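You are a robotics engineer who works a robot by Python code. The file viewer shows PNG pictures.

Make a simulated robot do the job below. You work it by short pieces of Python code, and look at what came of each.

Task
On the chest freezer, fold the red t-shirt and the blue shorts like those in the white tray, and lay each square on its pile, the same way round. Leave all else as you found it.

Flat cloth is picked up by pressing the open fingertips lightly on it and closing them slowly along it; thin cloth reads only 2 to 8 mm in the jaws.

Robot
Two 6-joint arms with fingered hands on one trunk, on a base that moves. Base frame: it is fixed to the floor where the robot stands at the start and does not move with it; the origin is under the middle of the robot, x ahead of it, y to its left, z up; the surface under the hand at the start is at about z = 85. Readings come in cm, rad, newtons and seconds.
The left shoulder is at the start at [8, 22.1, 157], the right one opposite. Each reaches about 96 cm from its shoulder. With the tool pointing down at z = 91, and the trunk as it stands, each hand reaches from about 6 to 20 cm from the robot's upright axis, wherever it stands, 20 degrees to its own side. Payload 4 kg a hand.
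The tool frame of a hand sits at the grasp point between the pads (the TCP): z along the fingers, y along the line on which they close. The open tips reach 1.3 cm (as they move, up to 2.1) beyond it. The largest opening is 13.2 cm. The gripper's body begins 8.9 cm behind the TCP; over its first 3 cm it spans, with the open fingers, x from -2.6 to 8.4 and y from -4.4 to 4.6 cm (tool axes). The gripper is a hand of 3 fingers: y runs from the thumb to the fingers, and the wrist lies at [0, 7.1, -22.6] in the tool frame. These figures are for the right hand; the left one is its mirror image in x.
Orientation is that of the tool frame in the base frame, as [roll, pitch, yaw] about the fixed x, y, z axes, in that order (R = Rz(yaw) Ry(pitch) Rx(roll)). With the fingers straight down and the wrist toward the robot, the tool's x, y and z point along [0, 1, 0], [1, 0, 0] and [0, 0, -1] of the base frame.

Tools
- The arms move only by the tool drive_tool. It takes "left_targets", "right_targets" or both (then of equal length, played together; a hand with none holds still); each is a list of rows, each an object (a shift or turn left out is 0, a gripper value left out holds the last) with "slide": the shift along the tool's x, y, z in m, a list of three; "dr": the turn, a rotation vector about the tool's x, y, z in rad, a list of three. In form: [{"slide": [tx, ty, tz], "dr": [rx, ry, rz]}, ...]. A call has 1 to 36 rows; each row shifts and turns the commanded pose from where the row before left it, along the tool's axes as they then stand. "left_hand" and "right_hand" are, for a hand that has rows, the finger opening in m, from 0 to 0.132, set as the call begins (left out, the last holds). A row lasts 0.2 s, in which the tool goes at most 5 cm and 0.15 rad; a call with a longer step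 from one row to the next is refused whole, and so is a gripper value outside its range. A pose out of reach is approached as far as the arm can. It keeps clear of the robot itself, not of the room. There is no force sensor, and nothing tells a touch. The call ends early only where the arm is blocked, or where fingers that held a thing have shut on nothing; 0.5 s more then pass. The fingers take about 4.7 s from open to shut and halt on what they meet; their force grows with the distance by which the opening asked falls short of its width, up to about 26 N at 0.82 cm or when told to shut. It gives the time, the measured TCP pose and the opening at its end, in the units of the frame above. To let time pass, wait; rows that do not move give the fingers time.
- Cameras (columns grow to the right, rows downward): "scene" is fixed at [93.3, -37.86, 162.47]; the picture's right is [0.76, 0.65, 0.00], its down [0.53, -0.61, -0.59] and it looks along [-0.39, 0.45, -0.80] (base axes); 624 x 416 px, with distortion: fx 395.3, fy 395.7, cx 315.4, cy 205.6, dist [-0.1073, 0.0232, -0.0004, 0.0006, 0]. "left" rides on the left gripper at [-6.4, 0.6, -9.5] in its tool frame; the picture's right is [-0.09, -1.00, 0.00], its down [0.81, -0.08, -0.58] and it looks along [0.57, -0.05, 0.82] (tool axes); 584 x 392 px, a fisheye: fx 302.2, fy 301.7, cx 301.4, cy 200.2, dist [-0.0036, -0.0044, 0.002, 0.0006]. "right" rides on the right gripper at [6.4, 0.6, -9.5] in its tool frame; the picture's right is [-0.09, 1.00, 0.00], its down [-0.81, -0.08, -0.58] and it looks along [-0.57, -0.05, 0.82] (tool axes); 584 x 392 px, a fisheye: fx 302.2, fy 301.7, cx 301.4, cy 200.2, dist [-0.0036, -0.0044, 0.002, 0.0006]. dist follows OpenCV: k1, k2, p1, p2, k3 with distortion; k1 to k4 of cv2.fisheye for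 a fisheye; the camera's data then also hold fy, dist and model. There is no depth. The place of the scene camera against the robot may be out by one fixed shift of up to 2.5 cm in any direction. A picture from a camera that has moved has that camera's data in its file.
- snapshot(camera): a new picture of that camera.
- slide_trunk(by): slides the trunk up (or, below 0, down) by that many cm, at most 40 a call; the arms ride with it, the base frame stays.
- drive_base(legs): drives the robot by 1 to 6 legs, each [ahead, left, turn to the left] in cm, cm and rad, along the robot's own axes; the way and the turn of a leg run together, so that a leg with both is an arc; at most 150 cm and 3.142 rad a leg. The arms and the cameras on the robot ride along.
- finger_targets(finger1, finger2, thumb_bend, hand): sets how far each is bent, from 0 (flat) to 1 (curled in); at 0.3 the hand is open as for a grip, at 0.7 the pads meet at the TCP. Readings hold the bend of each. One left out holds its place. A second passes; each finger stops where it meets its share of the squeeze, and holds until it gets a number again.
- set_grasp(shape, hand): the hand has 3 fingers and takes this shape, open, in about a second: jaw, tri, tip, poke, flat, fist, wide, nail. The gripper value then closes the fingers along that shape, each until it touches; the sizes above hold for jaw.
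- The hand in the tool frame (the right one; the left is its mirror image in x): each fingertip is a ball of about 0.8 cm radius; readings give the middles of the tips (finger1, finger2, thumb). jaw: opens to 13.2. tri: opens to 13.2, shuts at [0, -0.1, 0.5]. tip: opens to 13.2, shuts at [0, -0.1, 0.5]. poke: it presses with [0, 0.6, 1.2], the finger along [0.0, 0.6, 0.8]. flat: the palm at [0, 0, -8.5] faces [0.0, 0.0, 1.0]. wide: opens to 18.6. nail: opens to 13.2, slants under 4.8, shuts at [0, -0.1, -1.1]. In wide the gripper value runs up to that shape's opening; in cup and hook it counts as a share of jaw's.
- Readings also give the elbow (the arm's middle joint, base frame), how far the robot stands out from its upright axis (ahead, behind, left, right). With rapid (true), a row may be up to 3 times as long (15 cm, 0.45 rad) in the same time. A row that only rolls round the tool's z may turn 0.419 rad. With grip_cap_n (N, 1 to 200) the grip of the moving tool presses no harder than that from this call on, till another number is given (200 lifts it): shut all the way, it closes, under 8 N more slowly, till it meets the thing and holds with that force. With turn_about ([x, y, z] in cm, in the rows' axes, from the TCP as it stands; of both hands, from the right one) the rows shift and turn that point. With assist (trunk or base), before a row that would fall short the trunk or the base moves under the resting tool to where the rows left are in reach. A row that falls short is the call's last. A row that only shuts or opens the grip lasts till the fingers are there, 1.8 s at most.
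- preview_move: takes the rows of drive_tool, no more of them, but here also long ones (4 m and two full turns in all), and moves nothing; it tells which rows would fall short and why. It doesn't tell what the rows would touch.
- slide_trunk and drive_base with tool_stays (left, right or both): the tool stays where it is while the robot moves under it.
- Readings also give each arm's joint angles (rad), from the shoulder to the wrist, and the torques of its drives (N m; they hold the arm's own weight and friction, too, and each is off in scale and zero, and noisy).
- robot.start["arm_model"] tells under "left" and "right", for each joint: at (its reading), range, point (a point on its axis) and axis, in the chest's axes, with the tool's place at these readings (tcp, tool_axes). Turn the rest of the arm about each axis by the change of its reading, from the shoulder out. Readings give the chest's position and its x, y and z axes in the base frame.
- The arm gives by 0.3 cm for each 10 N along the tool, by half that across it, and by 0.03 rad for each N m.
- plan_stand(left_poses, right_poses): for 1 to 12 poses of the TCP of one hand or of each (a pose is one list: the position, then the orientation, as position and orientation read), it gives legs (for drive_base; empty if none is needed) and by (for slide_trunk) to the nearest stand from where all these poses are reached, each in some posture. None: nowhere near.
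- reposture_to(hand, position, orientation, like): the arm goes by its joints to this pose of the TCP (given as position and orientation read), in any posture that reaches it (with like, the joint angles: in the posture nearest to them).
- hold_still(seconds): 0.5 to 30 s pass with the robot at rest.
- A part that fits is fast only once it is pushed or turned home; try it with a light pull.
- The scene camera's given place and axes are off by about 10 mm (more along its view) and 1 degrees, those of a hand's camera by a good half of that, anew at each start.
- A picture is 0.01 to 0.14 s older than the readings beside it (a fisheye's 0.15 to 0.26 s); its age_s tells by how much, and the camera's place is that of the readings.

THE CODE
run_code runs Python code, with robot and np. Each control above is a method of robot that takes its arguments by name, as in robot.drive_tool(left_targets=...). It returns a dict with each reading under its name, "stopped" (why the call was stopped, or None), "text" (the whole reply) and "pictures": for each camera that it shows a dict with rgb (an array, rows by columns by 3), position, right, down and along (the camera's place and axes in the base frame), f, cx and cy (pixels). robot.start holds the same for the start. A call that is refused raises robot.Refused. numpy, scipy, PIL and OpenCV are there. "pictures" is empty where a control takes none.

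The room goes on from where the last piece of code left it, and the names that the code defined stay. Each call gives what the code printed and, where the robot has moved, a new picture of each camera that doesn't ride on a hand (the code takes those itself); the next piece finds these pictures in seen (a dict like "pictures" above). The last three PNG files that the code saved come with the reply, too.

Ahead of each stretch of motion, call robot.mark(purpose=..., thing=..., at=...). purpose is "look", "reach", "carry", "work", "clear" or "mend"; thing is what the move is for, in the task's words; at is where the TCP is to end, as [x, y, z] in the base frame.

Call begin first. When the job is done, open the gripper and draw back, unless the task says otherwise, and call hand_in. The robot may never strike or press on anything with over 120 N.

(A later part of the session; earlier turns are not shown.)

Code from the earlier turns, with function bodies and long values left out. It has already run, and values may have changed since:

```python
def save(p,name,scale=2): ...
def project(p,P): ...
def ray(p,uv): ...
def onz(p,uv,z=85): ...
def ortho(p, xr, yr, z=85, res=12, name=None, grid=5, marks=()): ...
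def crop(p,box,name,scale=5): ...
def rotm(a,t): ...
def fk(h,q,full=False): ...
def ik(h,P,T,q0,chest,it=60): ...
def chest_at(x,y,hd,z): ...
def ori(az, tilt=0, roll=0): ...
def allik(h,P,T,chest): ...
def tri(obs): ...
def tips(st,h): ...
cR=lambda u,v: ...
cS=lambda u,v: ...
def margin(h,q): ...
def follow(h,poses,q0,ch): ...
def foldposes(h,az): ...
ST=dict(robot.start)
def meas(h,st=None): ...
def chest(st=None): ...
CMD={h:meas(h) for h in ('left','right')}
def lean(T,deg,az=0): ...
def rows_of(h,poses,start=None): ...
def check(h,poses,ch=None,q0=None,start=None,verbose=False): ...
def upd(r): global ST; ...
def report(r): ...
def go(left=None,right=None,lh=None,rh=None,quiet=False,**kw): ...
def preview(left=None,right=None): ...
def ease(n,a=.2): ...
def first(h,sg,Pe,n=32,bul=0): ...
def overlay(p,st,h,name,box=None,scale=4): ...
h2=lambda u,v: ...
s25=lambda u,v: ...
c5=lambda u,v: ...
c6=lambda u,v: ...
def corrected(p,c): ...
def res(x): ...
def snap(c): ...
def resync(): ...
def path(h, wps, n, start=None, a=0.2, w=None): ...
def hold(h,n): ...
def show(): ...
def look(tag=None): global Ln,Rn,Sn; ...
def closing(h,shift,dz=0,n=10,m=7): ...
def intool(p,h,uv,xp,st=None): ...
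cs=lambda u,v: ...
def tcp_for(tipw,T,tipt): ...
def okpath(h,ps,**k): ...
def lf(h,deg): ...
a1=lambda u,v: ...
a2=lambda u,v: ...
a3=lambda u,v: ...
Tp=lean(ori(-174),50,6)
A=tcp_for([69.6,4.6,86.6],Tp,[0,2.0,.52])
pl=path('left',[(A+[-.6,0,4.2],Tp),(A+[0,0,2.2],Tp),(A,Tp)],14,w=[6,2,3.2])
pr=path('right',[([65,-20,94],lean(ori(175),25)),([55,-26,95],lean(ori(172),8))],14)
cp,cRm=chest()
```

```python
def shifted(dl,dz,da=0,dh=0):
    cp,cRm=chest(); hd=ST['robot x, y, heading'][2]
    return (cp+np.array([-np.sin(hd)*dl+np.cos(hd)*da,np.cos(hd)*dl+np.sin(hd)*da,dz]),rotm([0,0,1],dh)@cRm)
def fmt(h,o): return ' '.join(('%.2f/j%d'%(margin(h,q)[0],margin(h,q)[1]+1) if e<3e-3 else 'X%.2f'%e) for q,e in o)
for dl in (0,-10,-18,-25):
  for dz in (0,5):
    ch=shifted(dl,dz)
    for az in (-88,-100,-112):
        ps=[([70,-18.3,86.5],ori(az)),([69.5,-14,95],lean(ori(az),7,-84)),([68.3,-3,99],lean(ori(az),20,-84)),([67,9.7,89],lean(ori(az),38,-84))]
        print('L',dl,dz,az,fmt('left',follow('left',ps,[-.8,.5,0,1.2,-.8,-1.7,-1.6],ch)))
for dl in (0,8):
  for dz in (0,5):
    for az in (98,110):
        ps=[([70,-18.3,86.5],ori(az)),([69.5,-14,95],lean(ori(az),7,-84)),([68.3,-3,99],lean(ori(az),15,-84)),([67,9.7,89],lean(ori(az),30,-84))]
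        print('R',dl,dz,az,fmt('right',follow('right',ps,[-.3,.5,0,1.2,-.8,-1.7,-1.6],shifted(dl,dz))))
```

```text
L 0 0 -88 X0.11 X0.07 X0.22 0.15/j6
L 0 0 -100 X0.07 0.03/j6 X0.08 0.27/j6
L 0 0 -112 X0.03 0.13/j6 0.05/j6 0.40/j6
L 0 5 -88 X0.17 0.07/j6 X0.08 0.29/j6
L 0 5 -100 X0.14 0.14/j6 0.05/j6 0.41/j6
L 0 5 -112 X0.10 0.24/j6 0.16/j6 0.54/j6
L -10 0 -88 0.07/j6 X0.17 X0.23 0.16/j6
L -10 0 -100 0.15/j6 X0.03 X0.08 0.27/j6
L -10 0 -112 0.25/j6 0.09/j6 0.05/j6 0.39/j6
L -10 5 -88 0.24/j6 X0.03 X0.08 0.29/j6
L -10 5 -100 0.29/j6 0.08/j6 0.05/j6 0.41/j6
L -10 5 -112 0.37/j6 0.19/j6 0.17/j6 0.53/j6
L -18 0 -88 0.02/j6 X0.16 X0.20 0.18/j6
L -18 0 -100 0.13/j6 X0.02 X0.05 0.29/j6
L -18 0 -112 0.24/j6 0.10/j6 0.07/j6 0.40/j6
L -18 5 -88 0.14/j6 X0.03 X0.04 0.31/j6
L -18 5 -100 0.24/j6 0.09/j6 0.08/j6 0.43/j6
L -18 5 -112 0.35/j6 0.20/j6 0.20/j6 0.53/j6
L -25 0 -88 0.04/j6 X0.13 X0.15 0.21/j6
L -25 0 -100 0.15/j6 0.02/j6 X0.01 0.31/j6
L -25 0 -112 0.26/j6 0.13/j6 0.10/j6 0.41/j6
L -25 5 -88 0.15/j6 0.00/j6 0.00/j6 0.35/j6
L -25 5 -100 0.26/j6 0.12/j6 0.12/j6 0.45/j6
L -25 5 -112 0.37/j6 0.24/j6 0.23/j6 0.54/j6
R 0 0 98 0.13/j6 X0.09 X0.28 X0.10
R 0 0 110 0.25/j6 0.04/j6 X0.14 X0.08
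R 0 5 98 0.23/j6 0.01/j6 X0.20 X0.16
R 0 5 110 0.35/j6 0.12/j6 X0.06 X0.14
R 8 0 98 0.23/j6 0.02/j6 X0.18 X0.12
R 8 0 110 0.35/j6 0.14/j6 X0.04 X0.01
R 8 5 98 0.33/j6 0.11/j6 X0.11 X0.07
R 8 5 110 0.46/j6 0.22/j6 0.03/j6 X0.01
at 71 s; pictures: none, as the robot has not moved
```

```python
def oriR(az,ln,rl,hd=7):  # lean toward heading hd, then fingers lean toward hd+90 by rl
    return lean(lean(ori(az),ln,hd),rl,hd+90)
for dl,dz in ((-8,5),(-12,6),(-16,6)):
    ch=shifted(dl,dz)
    for az in (-94,-100):
        ps=[([70,-18.3,86.5],ori(az)),([69.5,-14,95],lean(ori(az-4),10,-84)),([68.3,-3,99],lean(ori(az-4),24,-84)),([67,9.7,89],lean(ori(az),38,-84))]
        print('fold',dl,dz,az,fmt('left',follow('left',ps,[-.8,.5,0,1.2,-.8,-1.7,-1.6],ch)))
    for az in (-160,-166,-173):
      for rl in (0,-12):
        ps=[([63.5,9.5,86.8],oriR(az,6,rl)),([65,9.5,106],oriR(az,-5,rl))]
        o=follow('left',ps,[-.3,.2,0,1.8,-.4,-1.3,-2.6],ch);print('  L',az,rl,fmt('left',o),o[0][0])
    for az in (186,195):
        ps=[([64.5,-1.5,86.8],oriR(az,6,12)),([66,-1.5,106],oriR(az,-5,12))]
        o=follow('right',ps,[-.5,.2,0,1.8,-.4,-1.3,-2.6],ch);print('  R',az,fmt('right',o),o[0][0])
```

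```text
fold -8 5 -94 0.14/j4 0.08/j6 0.05/j6 0.35/j6
fold -8 5 -100 0.26/j4 0.13/j6 0.11/j6 0.41/j6
  L -160 0 0.37/j7 0.15/j7 [-0.22 -0.02  0.    1.79 -0.34 -1.04 -2.63]
  L -160 -12 0.29/j7 0.21/j7 [-0.1  -0.04  0.    1.8  -0.07 -0.99 -2.71]
  L -166 0 0.23/j7 0.07/j7 [-0.2  -0.03  0.    1.79 -0.25 -1.01 -2.77]
  L -166 -12 0.14/j7 0.13/j7 [-0.08 -0.04  0.    1.8   0.02 -0.96 -2.86]
  L -173 0 0.06/j7 X0.03 [-0.18 -0.03  0.    1.8  -0.15 -0.98 -2.94]
  L -173 -12 X0.04 0.03/j7 [-0.05 -0.05  0.    1.8   0.14 -0.94 -3.  ]
  R 186 0.61/j7 0.38/j6 [-0.55  0.11  0.    1.62 -0.33 -0.98 -2.4 ]
  R 195 0.40/j7 0.25/j7 [-0.53  0.1   0.    1.64 -0.21 -0.91 -2.6 ]
fold -12 6 -94 0.26/j6 0.09/j6 0.08/j6 0.38/j6
fold -12 6 -100 0.30/j6 0.15/j6 0.14/j6 0.44/j6
  L -160 0 0.26/j7 0.09/j7 [-0.11 -0.04  0.    1.78 -0.26 -0.98 -2.74]
  L -160 -12 0.16/j7 0.14/j7 [ 0.01 -0.04  0.    1.78  0.02 -0.96 -2.84]
  L -166 0 0.11/j7 0.00/j7 [-0.09 -0.04  0.    1.78 -0.17 -0.96 -2.89]
  L -166 -12 0.01/j7 0.06/j7 [ 0.03 -0.05  0.    1.78  0.12 -0.94 -3.  ]
  L -173 0 X0.07 X0.10 [-0.07 -0.05  0.    1.79 -0.05 -0.94 -3.  ]
  L -173 -12 X0.18 X0.05 [ 0.06 -0.04  0.    1.77  0.24 -0.94 -3.  ]
  R 186 0.71/j7 0.42/j6 [-0.63  0.17  0.    1.52 -0.4  -0.96 -2.29]
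  R 195 0.51/j7 0.31/j7 [-0.61  0.15  0.    1.53 -0.29 -0.89 -2.49]
fold -16 6 -94 0.22/j6 0.10/j6 0.09/j6 0.39/j6
fold -16 6 -100 0.27/j6 0.15/j6 0.15/j6 0.45/j6
  L -160 0 0.13/j7 0.02/j7 [-0.   -0.04  0.    1.78 -0.17 -0.96 -2.87]
  L -160 -12 0.03/j7 0.07/j7 [ 0.12 -0.04  0.    1.77  0.11 -0.97 -2.97]
  L -166 0 X0.02 X0.07 [ 0.02 -0.05  0.    1.79 -0.07 -0.94 -3.  ]
  L -166 -12 X0.13 X0.01 [ 0.14 -0.04  0.    1.77  0.21 -0.96 -3.  ]
  L -173 0 X0.21 X0.17 [ 0.04 -0.04  0.    1.79  0.04 -0.94 -3.  ]
  L -173 -12 X0.31 X0.12 [ 0.17 -0.03  0.    1.76  0.33 -0.97 -3.  ]
  R 186 0.80/j7 0.45/j6 [-0.7   0.24  0.    1.43 -0.46 -0.97 -2.2 ]
  R 195 0.61/j7 0.37/j7 [-0.68  0.22  0.    1.45 -0.36 -0.89 -2.4 ]
at 71 s; pictures: none, as the robot has not moved
```

```python
robot.mark(purpose='reach',thing='red t-shirt',at=[70,-18.3,89.5])
r=robot.slide_trunk(by=5);upd(r)
r=robot.drive_base(legs=[[-.3,-9.5,0]]);upd(r);resync();print(r['stopped'],ST['robot x, y, heading'],CMD['left'][0],CMD['right'][0])
TH=lean(ori(-94),2,-84)
pl=path('left',[([71,-11,93.5],lean(ori(-130),22,6)),([70,-18,89.7],TH)],16)
if okpath('left',pl):
    r=go(pl,None,2.9);show()
look();ortho(Sn,(50,95),(-28,24),85.5,20,'o1.png')
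```

```text
None [12.57, -14.21, 0.132] [71.41 -4.5  93.47] [ 55.93 -35.18 100.  ]
left n 16 maxerr 0.000 margin 0.17 j6 row15 step 1.5cm 0.128rad dq 0.13 qend [-0.69  0.73  0.    0.81 -0.6  -1.83 -1.14]
t 77.5 stopped None
  left [ 70.04 -18.17  89.68] err [ 0.04 -0.17 -0.02] rot 0.003 open 2.94
  right [ 55.94 -35.32  99.96] err [ 0.01 -0.14 -0.04] rot 0.001 open 2.6
left [[-1.24, 2.2, 0.51], [1.16, 2.24, 0.45], [0.02, -2.29, 0.45]] [0.61, 0.61, 0.61] [0.16, 18.98, -0.82, 8.79, -0.35, -0.34, -0.03] tipz [89.23 89.31 89.16]
right [[1.24, 1.97, 0.51], [-1.17, 2.12, 0.55], [-0.01, -2.13, 0.41]] [0.63, 0.63, 0.62] [0.45, 0.42, -2.04, 6.95, -0.13, 0.67, 0.05] tipz [99.16 99.14 99.85]
at 77 s; pictures: scene, left.png, right.png, o1.png
```

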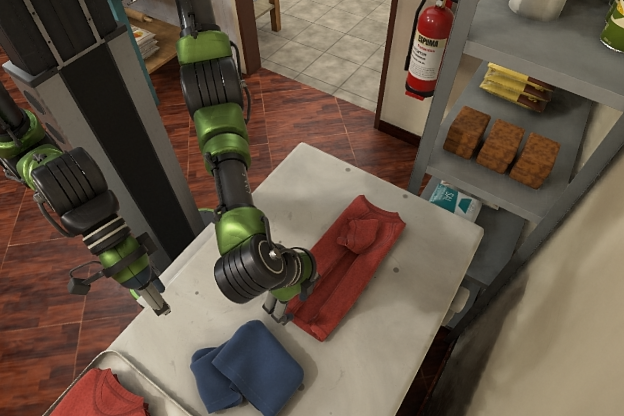

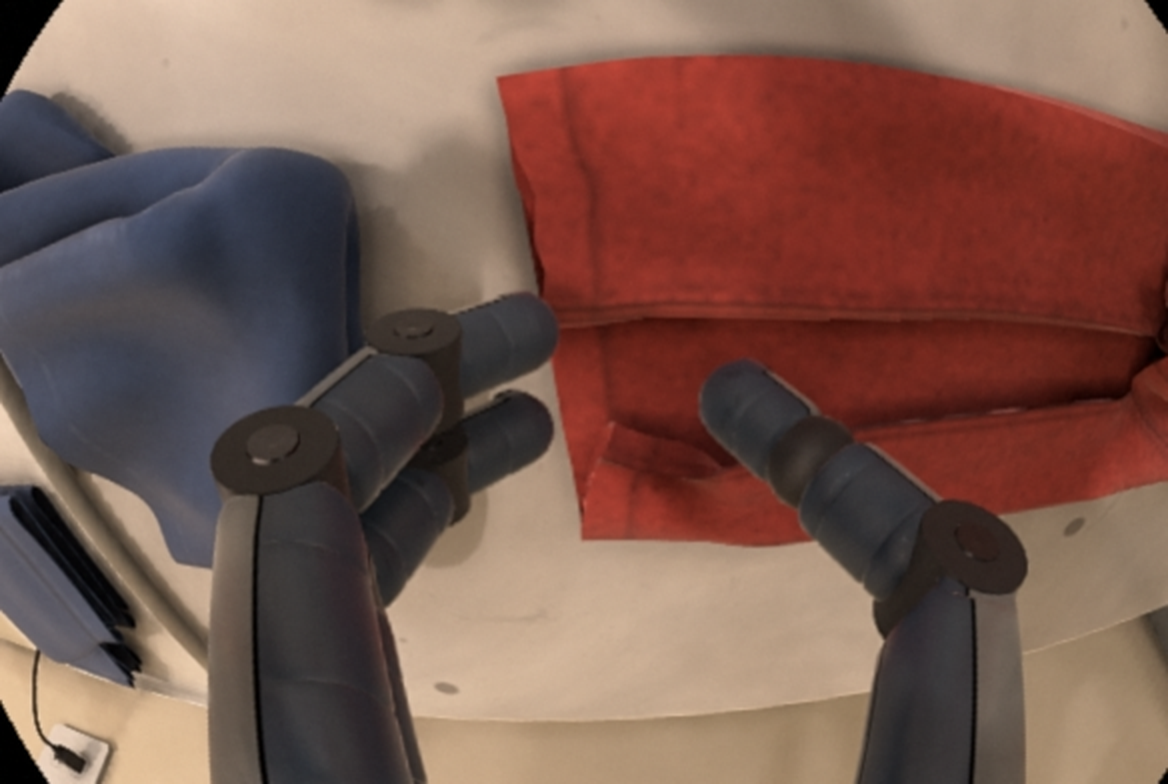

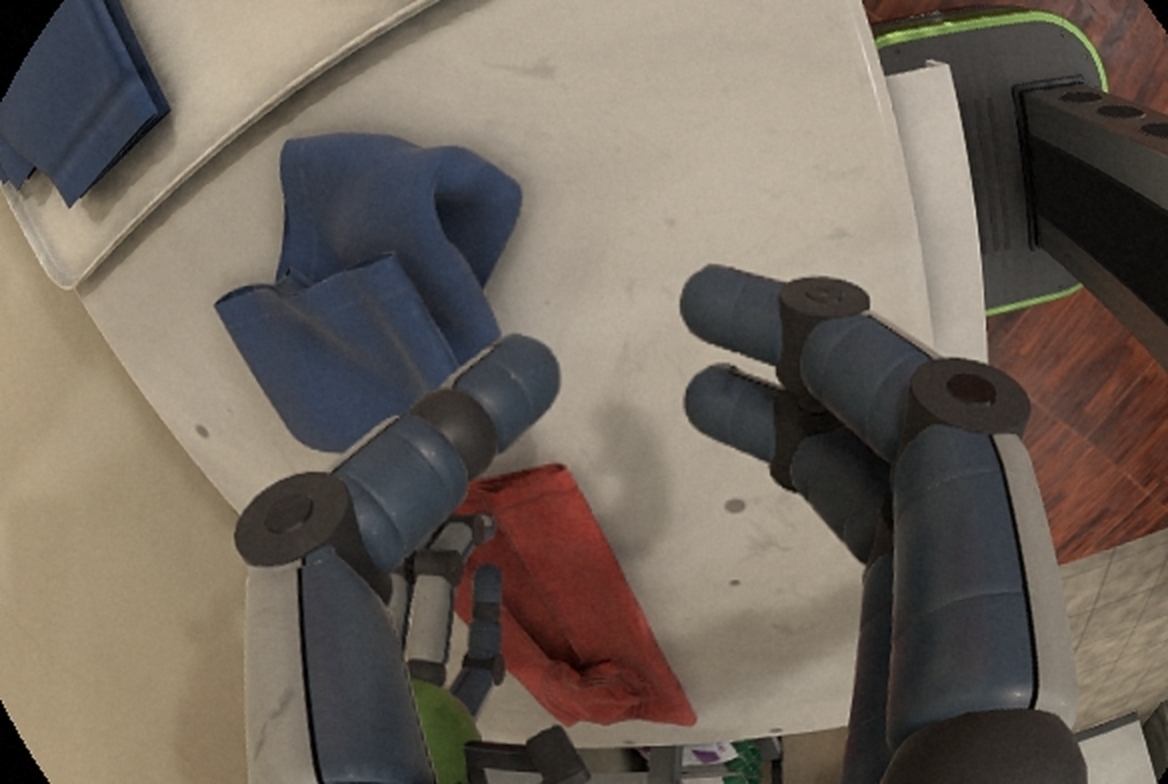

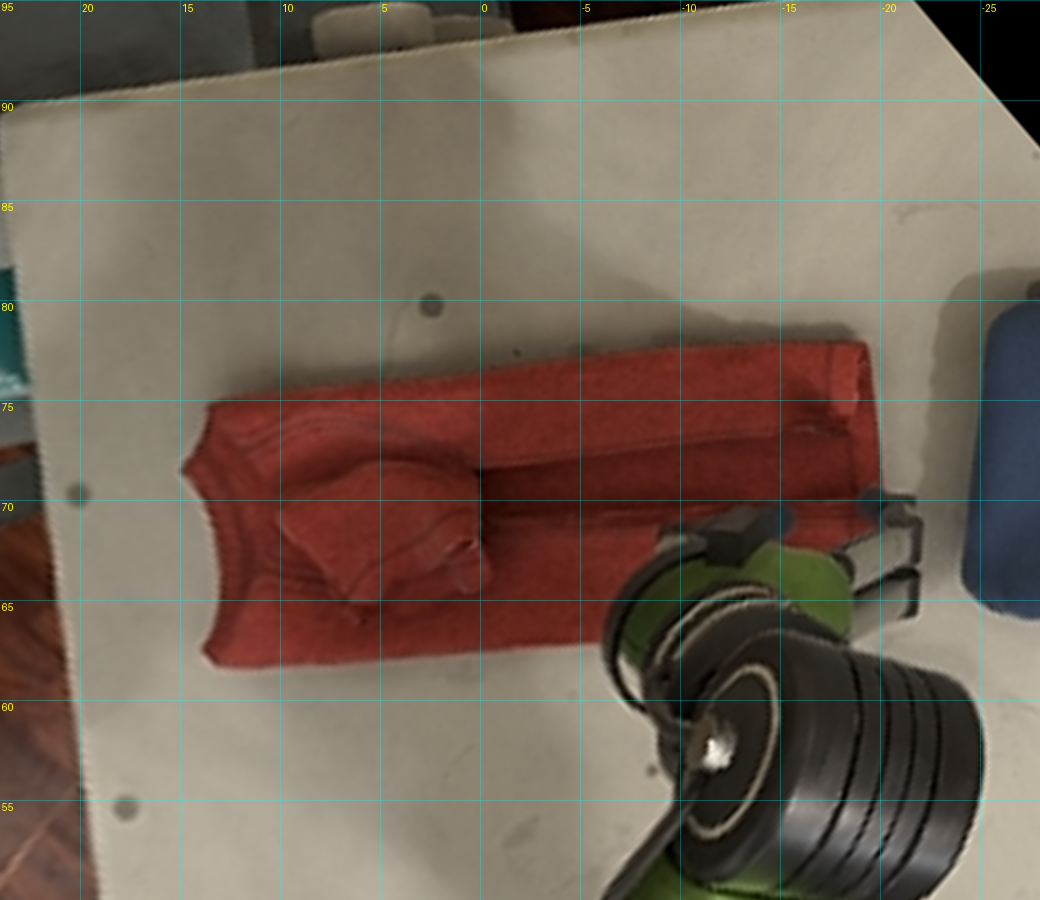

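```python
print(onz(Ln,[h2(498,77),h2(545,300),h2(557,328),h2(567,430),h2(583,540),h2(700,318)],85.3))
TH=lean(ori(-92),-3,-84)
g=tcp_for([69.55,-20.85,85.72],TH,[0,2.22,.48]);print(g)
pl=path('left',[(g+[0,0,1.4],TH),(g,TH)],7)
robot.mark(purpose='reach',thing='red t-shirt',at=list(g))
if okpath('left',pl):
    r=go(pl);show();print(tips(ST,'left'))
    La=snap('left');save(La,'c1.png')
    robot.mark(purpose='work',thing='red t-shirt',at=list(g+[0,1.5,0]))
    r=go(closing('left',-1.5,0,10,5),None,0);show()
look()
```

```text
[[ 64.27 -21.2   85.3 ]
 [ 69.88 -20.19  85.3 ]
 [ 70.68 -19.89  85.3 ]
 [ 74.01 -19.65  85.3 ]
 [ 78.74 -19.16  85.3 ]
 [ 70.23 -16.21  85.3 ]]
[ 69.63 -18.66  86.31]
left n 7 maxerr 0.000 margin 0.07 j4 row6 step 0.6cm 0.028rad dq 0.11 qend [-0.73  0.9   0.    0.36 -0.61 -1.69 -0.95]
t 79.4 stopped None
  left [ 69.67 -18.89  86.55] err [ 0.04 -0.23  0.24] rot 0.004 open 3.02
  right [ 55.87 -35.32  99.99] err [-0.06 -0.14 -0.01] rot 0.001 open 2.6
left [[-1.24, 2.2, 0.51], [1.16, 2.24, 0.45], [0.0, -2.43, 0.32]] [0.61, 0.62, 0.61] [0.14, 17.88, -0.51, 6.48, -0.04, 0.47, 0.13] tipz [85.94 85.97 86.36]
right [[1.24, 1.97, 0.51], [-1.17, 2.12, 0.55], [-0.01, -2.13, 0.41]] [0.63, 0.63, 0.62] [0.9, 1.1, -1.35, 7.15, 0.02, 0.58, 0.06] tipz [99.19 99.17 99.88]
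[[ 68.35 -21.02  85.94]
 [ 70.75 -21.14  85.97]
 [ 69.75 -16.45  86.36]]
t 81.7 stopped None
  left [ 69.79 -17.32  86.59] err [ 0.11 -0.16  0.2 ] rot 0.005 open 0.0
  right [ 55.93 -35.29  99.97] err [ 0.   -0.11 -0.03] rot 0.001 open 2.6
left [[-1.19, 0.47, 0.59], [1.21, 0.41, 0.42], [0.04, -1.03, 0.28]] [0.71, 0.71, 0.68] [-0.12, 16.78, -0.71, 6.89, 0.02, -0.02, -0.05] tipz [85.99 86.14 86.36]
right [[1.24, 1.97, 0.51], [-1.17, 2.12, 0.55], [-0.01, -2.13, 0.41]] [0.63, 0.63, 0.62] [0.91, 0.12, -0.98, 8.08, 0.0, 0.67, -0.06] tipz [99.17 99.15 99.86]
at 82 s; pictures: scene, c1.png, left.png, right.png
```

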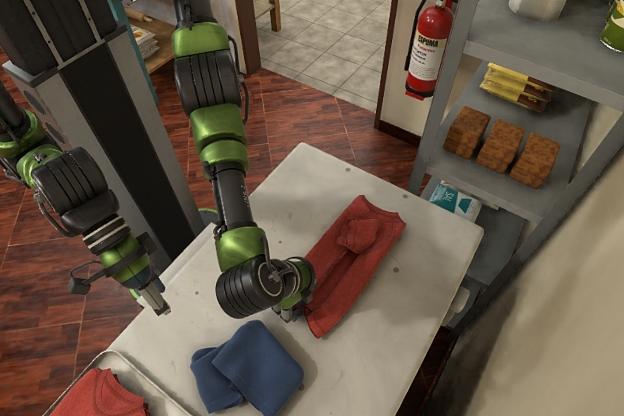

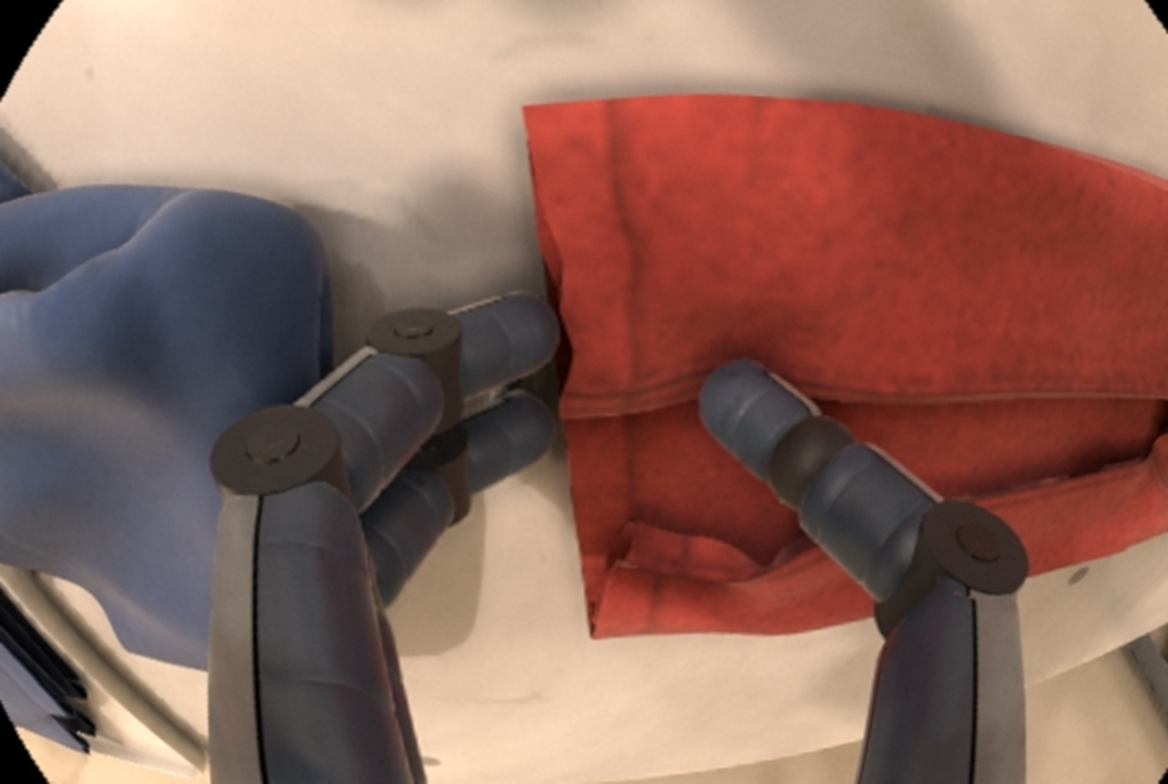

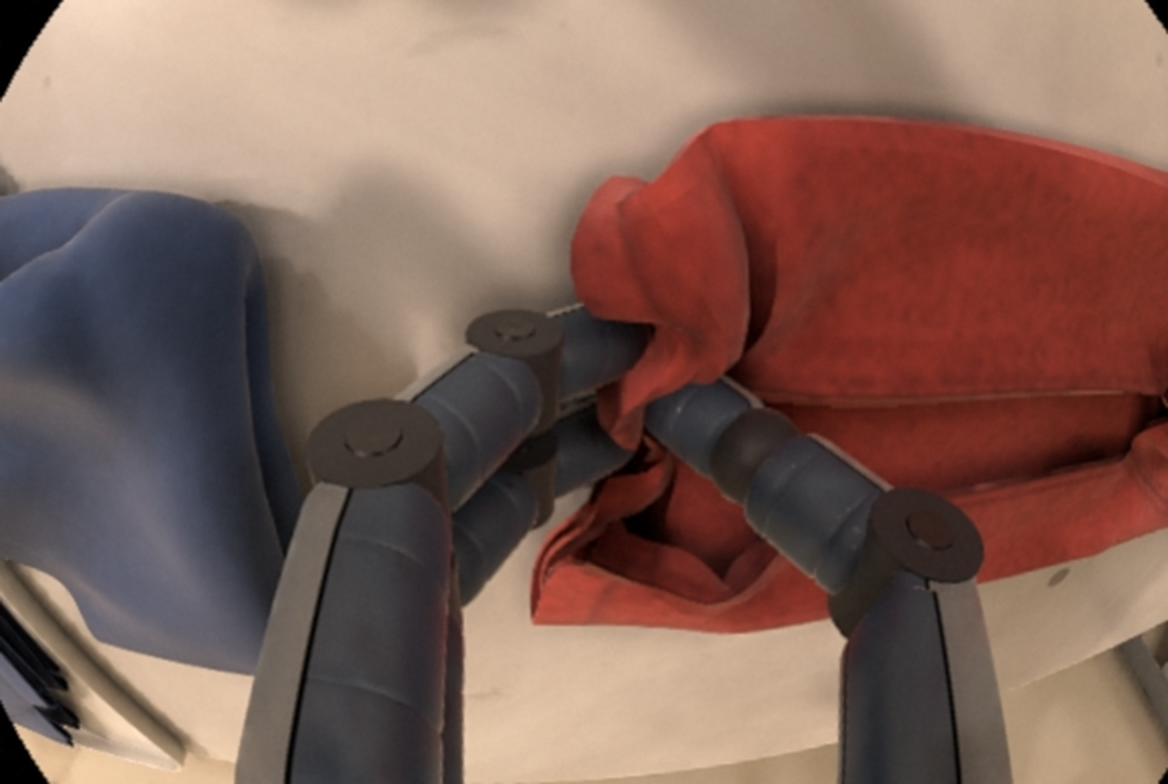

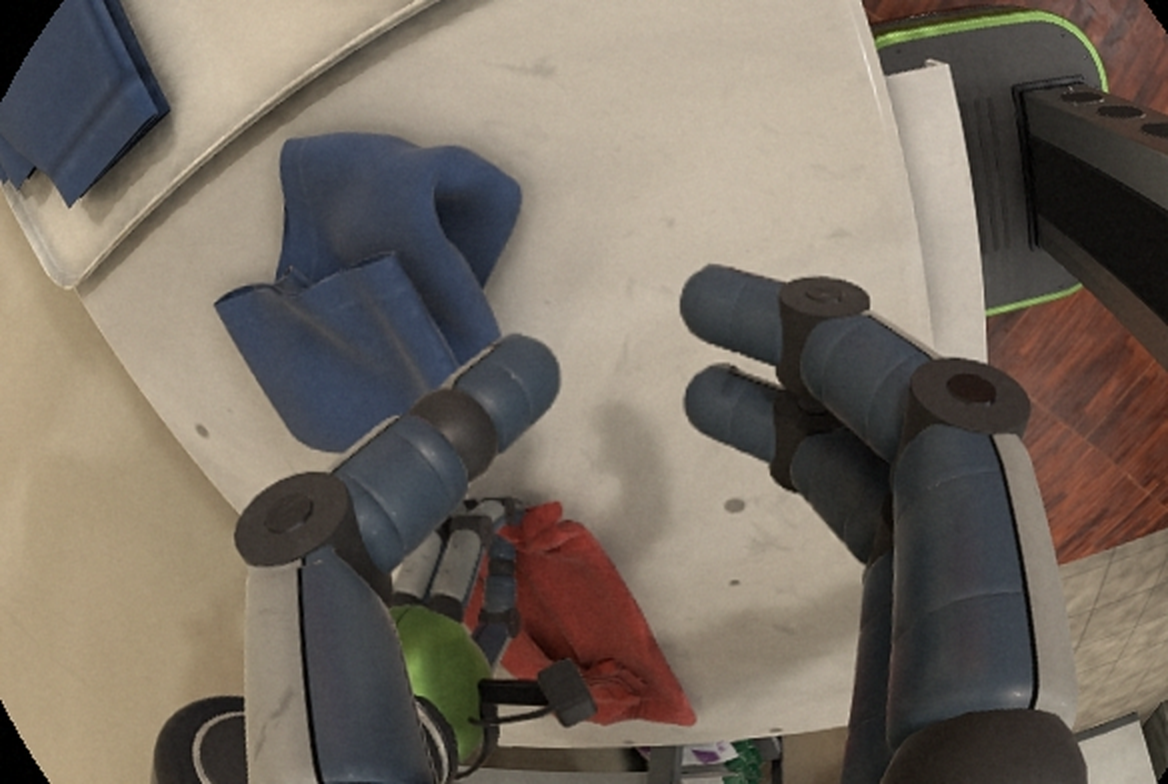

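```python
def lc(az,d): return lean(ori(az),d,-84)
pl=path('left',[([69.5,-14.5,92.3],lc(-98,8)),([68.9,-9,96.6],lc(-99,18)),([68.2,-3,97.8],lc(-98,26)),([67.6,3,96.2],lc(-94,33)),([67.2,6.5,93.3],lc(-90,38))],22)
robot.mark(purpose='work',thing='red t-shirt',at=[66.8,9.6,89])
if okpath('left',pl):
    r=go(pl);show()
look();crop(Sn,(260,160,440,340),'c1.png',6)
```

```text
left n 22 maxerr 0.000 margin 0.08 j6 row11 step 1.8cm 0.057rad dq 0.14 qend [-0.    0.31  0.    1.58 -0.03 -1.82 -1.68]
t 86.6 stopped None
  left [67.23  6.39 93.35] err [ 0.03 -0.11  0.05] rot 0.003 open 0.0
  right [ 55.92 -35.23  99.99] err [-0.01 -0.05 -0.01] rot 0.000 open 2.6
left [[-1.19, 0.47, 0.59], [1.21, 0.41, 0.42], [-0.01, -0.94, 0.34]] [0.71, 0.71, 0.69] [0.42, 12.81, -0.52, 8.81, 0.14, 0.09, -0.01] tipz [93.09 93.35 92.51]
right [[1.24, 1.97, 0.51], [-1.17, 2.12, 0.55], [-0.01, -2.13, 0.41]] [0.63, 0.63, 0.62] [0.15, 0.0, -1.18, 7.66, -0.12, 0.63, 0.07] tipz [99.19 99.17 99.88]
at 87 s; pictures: scene, left.png, right.png, c1.png
```

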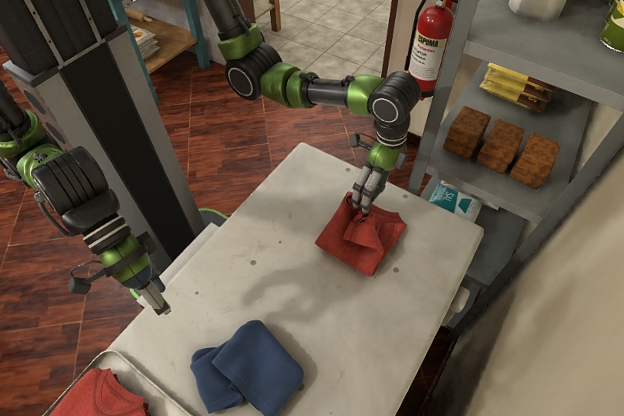

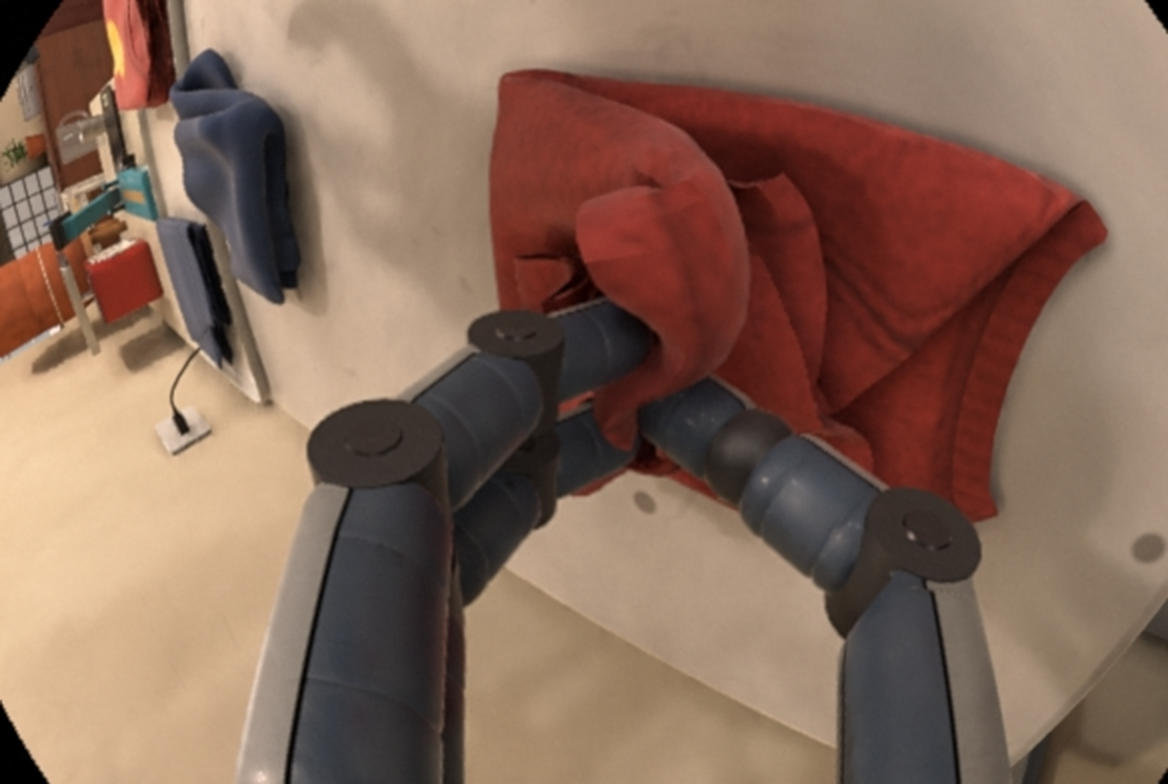

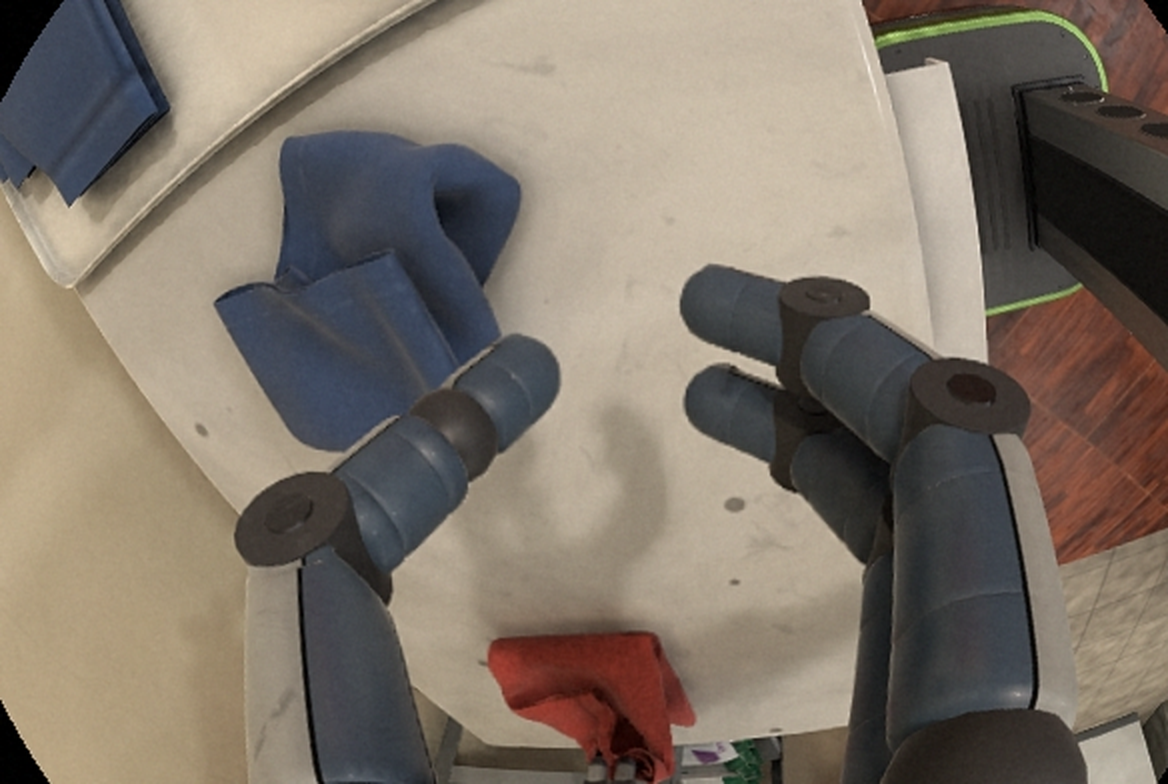

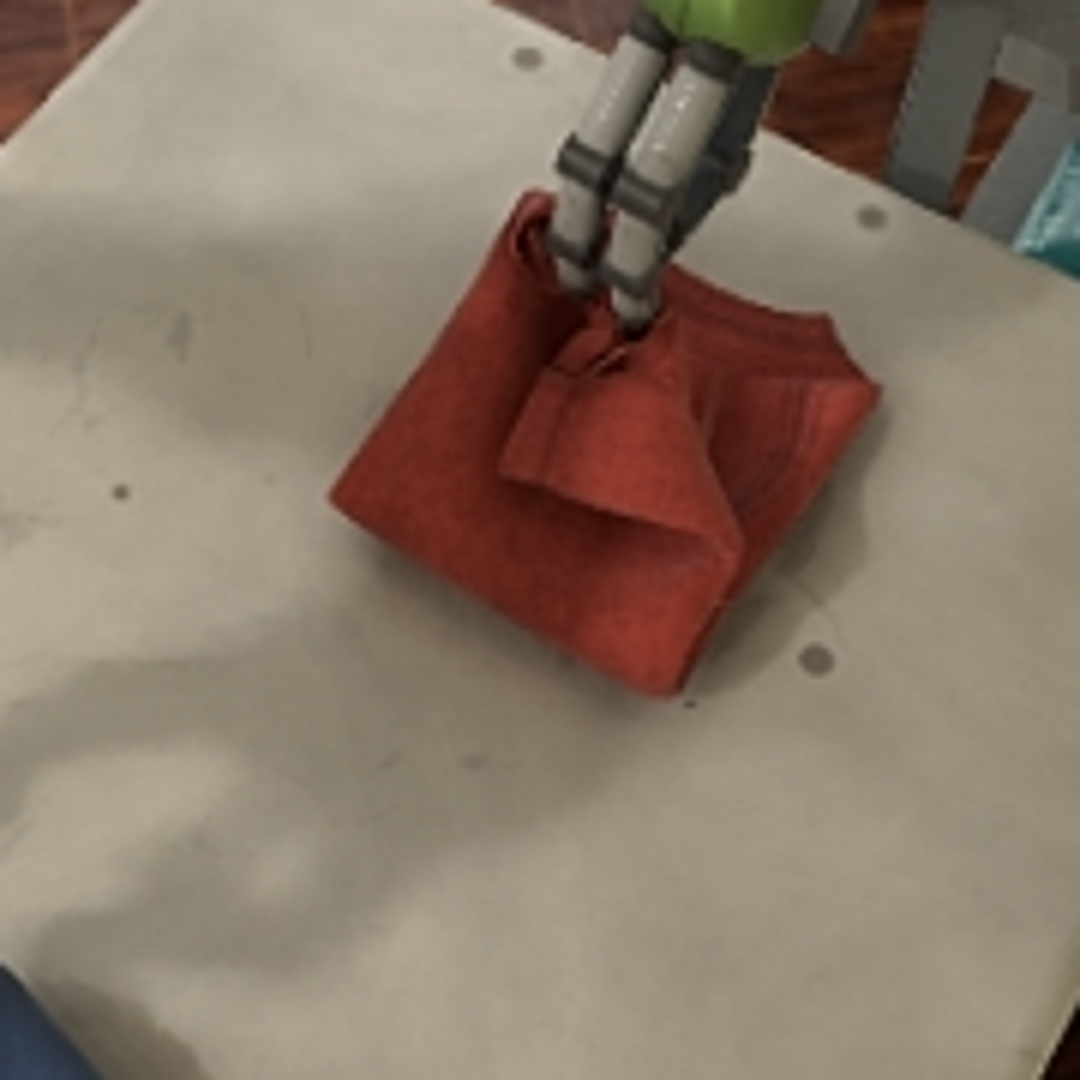

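```python
b1=lambda u,v:np.array([260+(u+.5)/6-.5,160+(v+.5)/6-.5])
print('fold ends',onz(Sn,[b1(332,497),b1(672,695)],85.8),onz(Rn,[h2(652,633),h2(492,640)],85.8))
crop(Rn,(235,305,360,392),'c1.png',10);crop(Ln,(235,70,400,260),'c2.png',6);crop(Sn,(325,185,400,265),'c3.png',13)
```

```text
fold ends [[62.59 -3.82 85.8 ]
 [76.74 -2.11 85.8 ]] [[62.77 -3.8  85.8 ]
 [76.22 -2.87 85.8 ]]
at 87 s; pictures: c1.png, c2.png, c3.png
```

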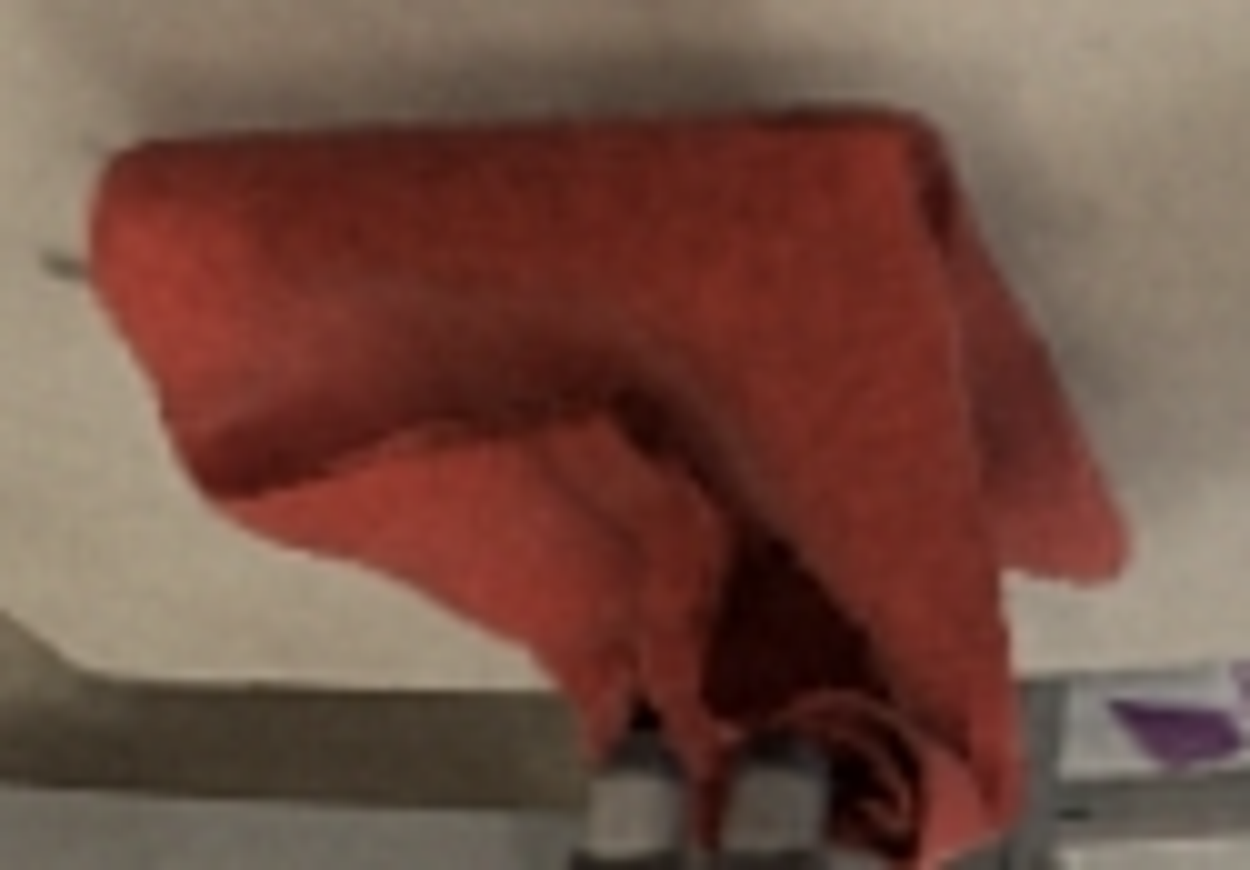

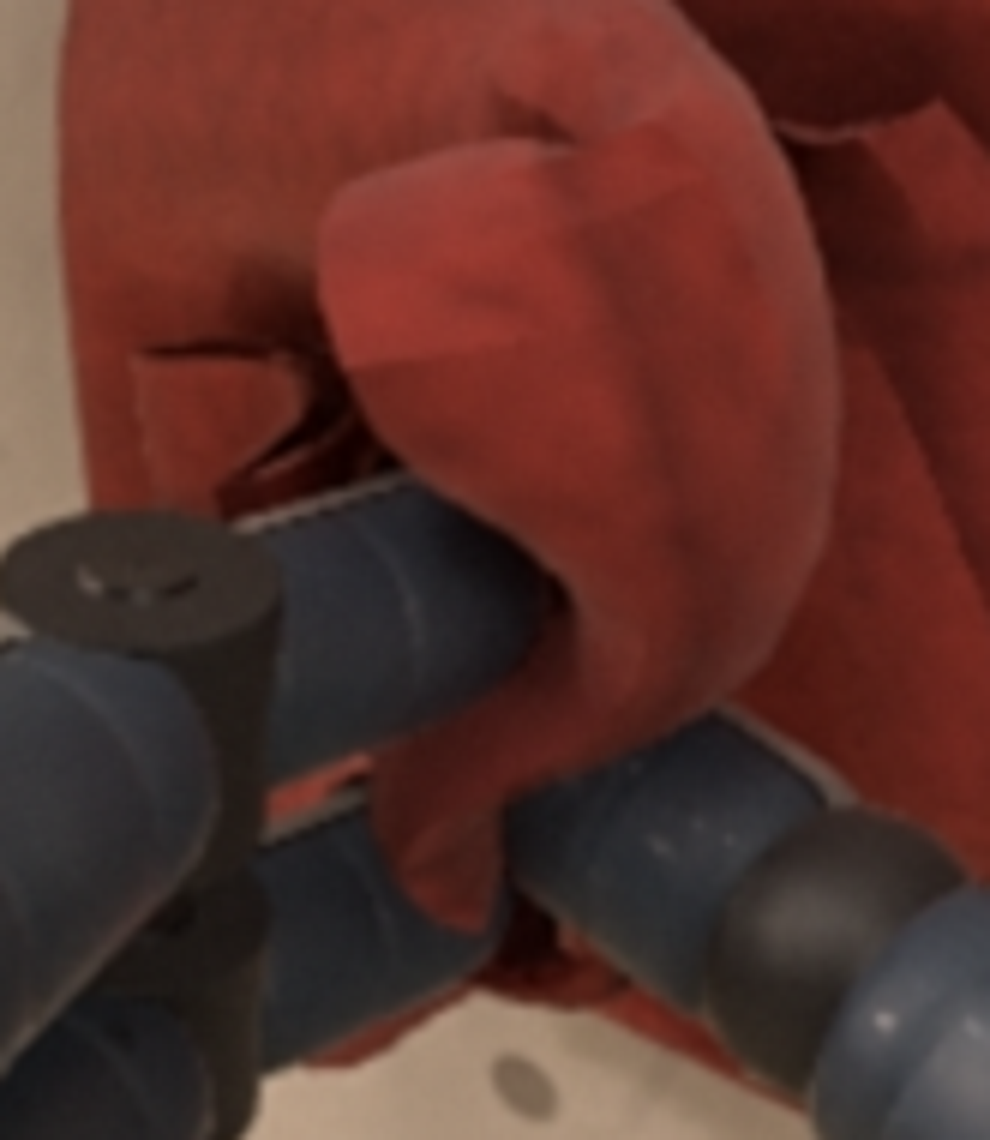

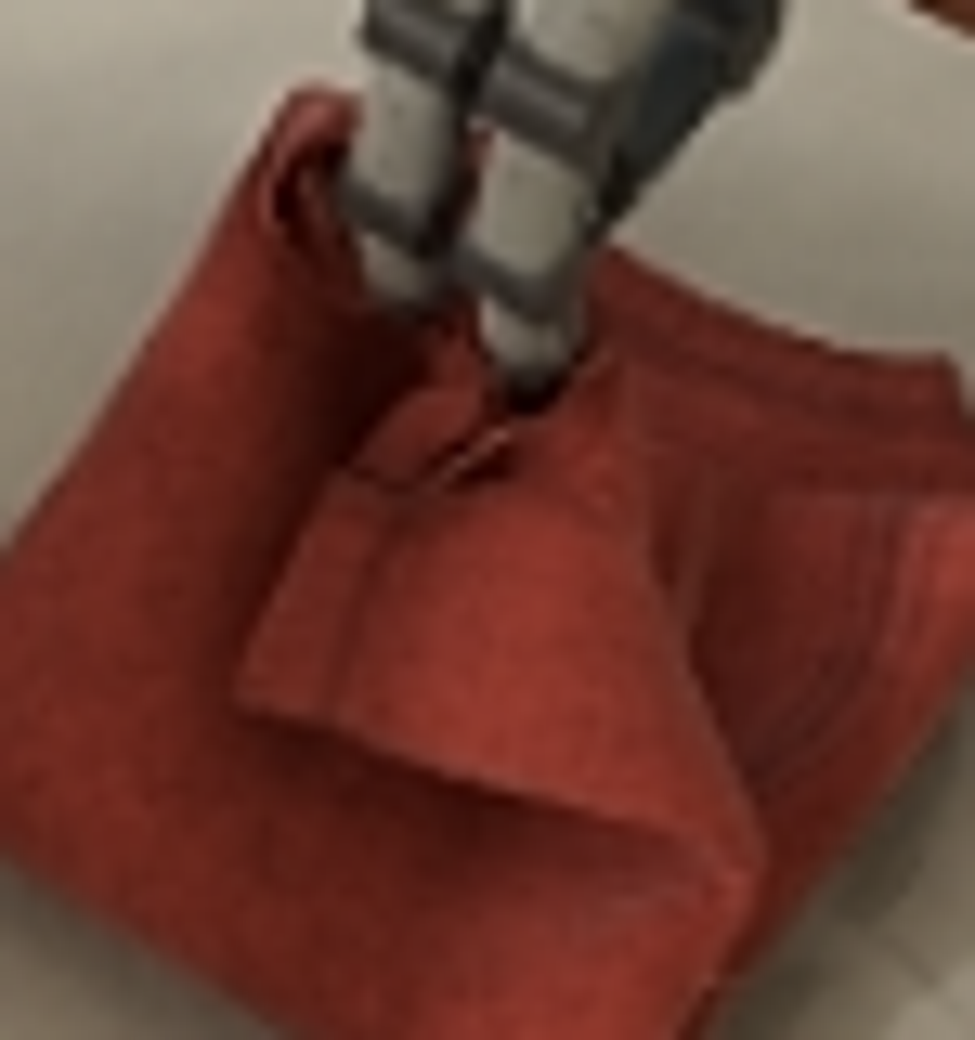

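```python
cR_=lambda u,v:np.array([235+(u+.5)/10-.5,305+(v+.5)/10-.5]);cL_=lambda u,v:np.array([235+(u+.5)/6-.5,70+(v+.5)/6-.5]);cS_=lambda u,v:np.array([325+(u+.5)/13-.5,185+(v+.5)/13-.5])
print('tip',tri([(Sn,cS_(238,698)),(Ln,cL_(135,355)),(Rn,cR_(607,418))]))
print('seam corner',tri([(Sn,cS_(345,470)),(Ln,cL_(290,360)),(Rn,cR_(720,520))]))
print('hinge low',tri([(Sn,cS_(740,860)),(Rn,cR_(215,495))]))
print('mid edge',tri([(Sn,cS_(440,760)),(Rn,cR_(420,432))]))
print('near corner',tri([(Sn,cS_(275,210)),(Rn,cR_(835,692)),(Ln,cL_(325,220))]))
print('near hinge',tri([(Sn,cS_(305,92)),(Rn,cR_(1010,830)),(Ln,cL_(700,85))]))
print(tips(ST,'left'))
```

```text
tip (array([67.76, -0.69, 89.26]), [0.3, 0.9, 0.5])
seam corner (array([66.64,  2.62, 90.15]), [3.1, 8.3, 3.2])
hinge low (array([75.58,  2.13, 89.54]), [1.0, 1.2])
mid edge (array([71.07,  0.33, 89.28]), [0.8, 1.0])
near corner (array([64.23,  4.45, 92.58]), [4.3, 5.9, 5.2])
near hinge (array([62.49,  7.15, 93.29]), [0.6, 0.7, 4.8])
[[66.07  5.63 93.09]
 [68.46  5.84 93.35]
 [67.26  6.93 92.51]]
at 87 s; pictures: none, as the robot has not moved
```

```python
pl=path('left',[([67.0,8.3,91.0],lc(-88,42)),([66.9,9.2,88.9],lc(-86,44))],8)
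robot.mark(purpose='work',thing='red t-shirt',at=[66.9,9.2,88.9])
if okpath('left',pl):
    r=go(pl);show()
    La=snap('left');Sa=snap('scene');crop(Sa,(300,175,420,295),'c1.png',9)
    P,T=CMD['left']
    a=[(P+T[:,1]*1.3*min(1,(i+1)/4)+np.array([0,.9,0])*(i+1)/6,T) for i in range(6)]
    a+=path('left',[(a[-1][0]+[-.2,2.0,.8],T),(a[-1][0]+[-.3,2.6,3.5],lc(-88,36))],8,start=a[-1])
    robot.mark(purpose='clear',thing='red t-shirt',at=list(a[-1][0]))
    if okpath('left',a): r=go(a,None,2.6);show()
look();crop(Sn,(300,175,420,295),'c1.png',9)
```

```text
left n 8 maxerr 0.000 margin 0.19 j6 row0 step 0.8cm 0.022rad dq 0.03 qend [ 0.09  0.31  0.    1.41  0.07 -1.71 -1.7 ]
t 88.9 stopped None
  left [66.92  9.15 88.9 ] err [ 0.02 -0.05  0.  ] rot 0.005 open 0.0
  right [ 55.92 -35.22  99.99] err [-0.01 -0.04 -0.01] rot 0.000 open 2.6
left [[-1.19, 0.47, 0.59], [1.21, 0.41, 0.42], [-0.01, -0.94, 0.34]] [0.71, 0.71, 0.69] [0.38, 12.78, -0.44, 9.09, 0.11, 0.04, -0.11] tipz [88.77 88.92 88.  ]
right [[1.24, 1.97, 0.51], [-1.17, 2.12, 0.55], [-0.01, -2.13, 0.41]] [0.63, 0.63, 0.62] [0.56, 0.24, -1.59, 7.77, -0.07, 0.77, 0.09] tipz [99.19 99.17 99.88]
left n 14 maxerr 0.000 margin 0.17 j6 row13 step 0.8cm 0.039rad dq 0.04 qend [ 0.09  0.32  0.    1.56 -0.06 -1.83 -1.75]
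t 92.1 stopped None
  left [66.66 11.73 93.31] err [ 0.01 -0.04  0.01] rot 0.004 open 2.68
  right [ 55.93 -35.22  99.99] err [ 0.   -0.04 -0.01] rot 0.000 open 2.6
left [[-1.19, 2.05, 0.49], [1.21, 2.11, 0.52], [0.02, -2.18, 0.39]] [0.62, 0.62, 0.62] [-0.07, 14.0, -0.54, 8.77, -0.04, -0.16, -0.12] tipz [94.07 94.18 91.71]
right [[1.24, 1.97, 0.51], [-1.17, 2.12, 0.55], [-0.01, -2.13, 0.41]] [0.63, 0.63, 0.62] [0.37, 0.45, -1.55, 7.89, -0.07, 0.61, 0.15] tipz [99.19 99.17 99.88]
at 92 s; pictures: scene, left.png, right.png, c1.png
```

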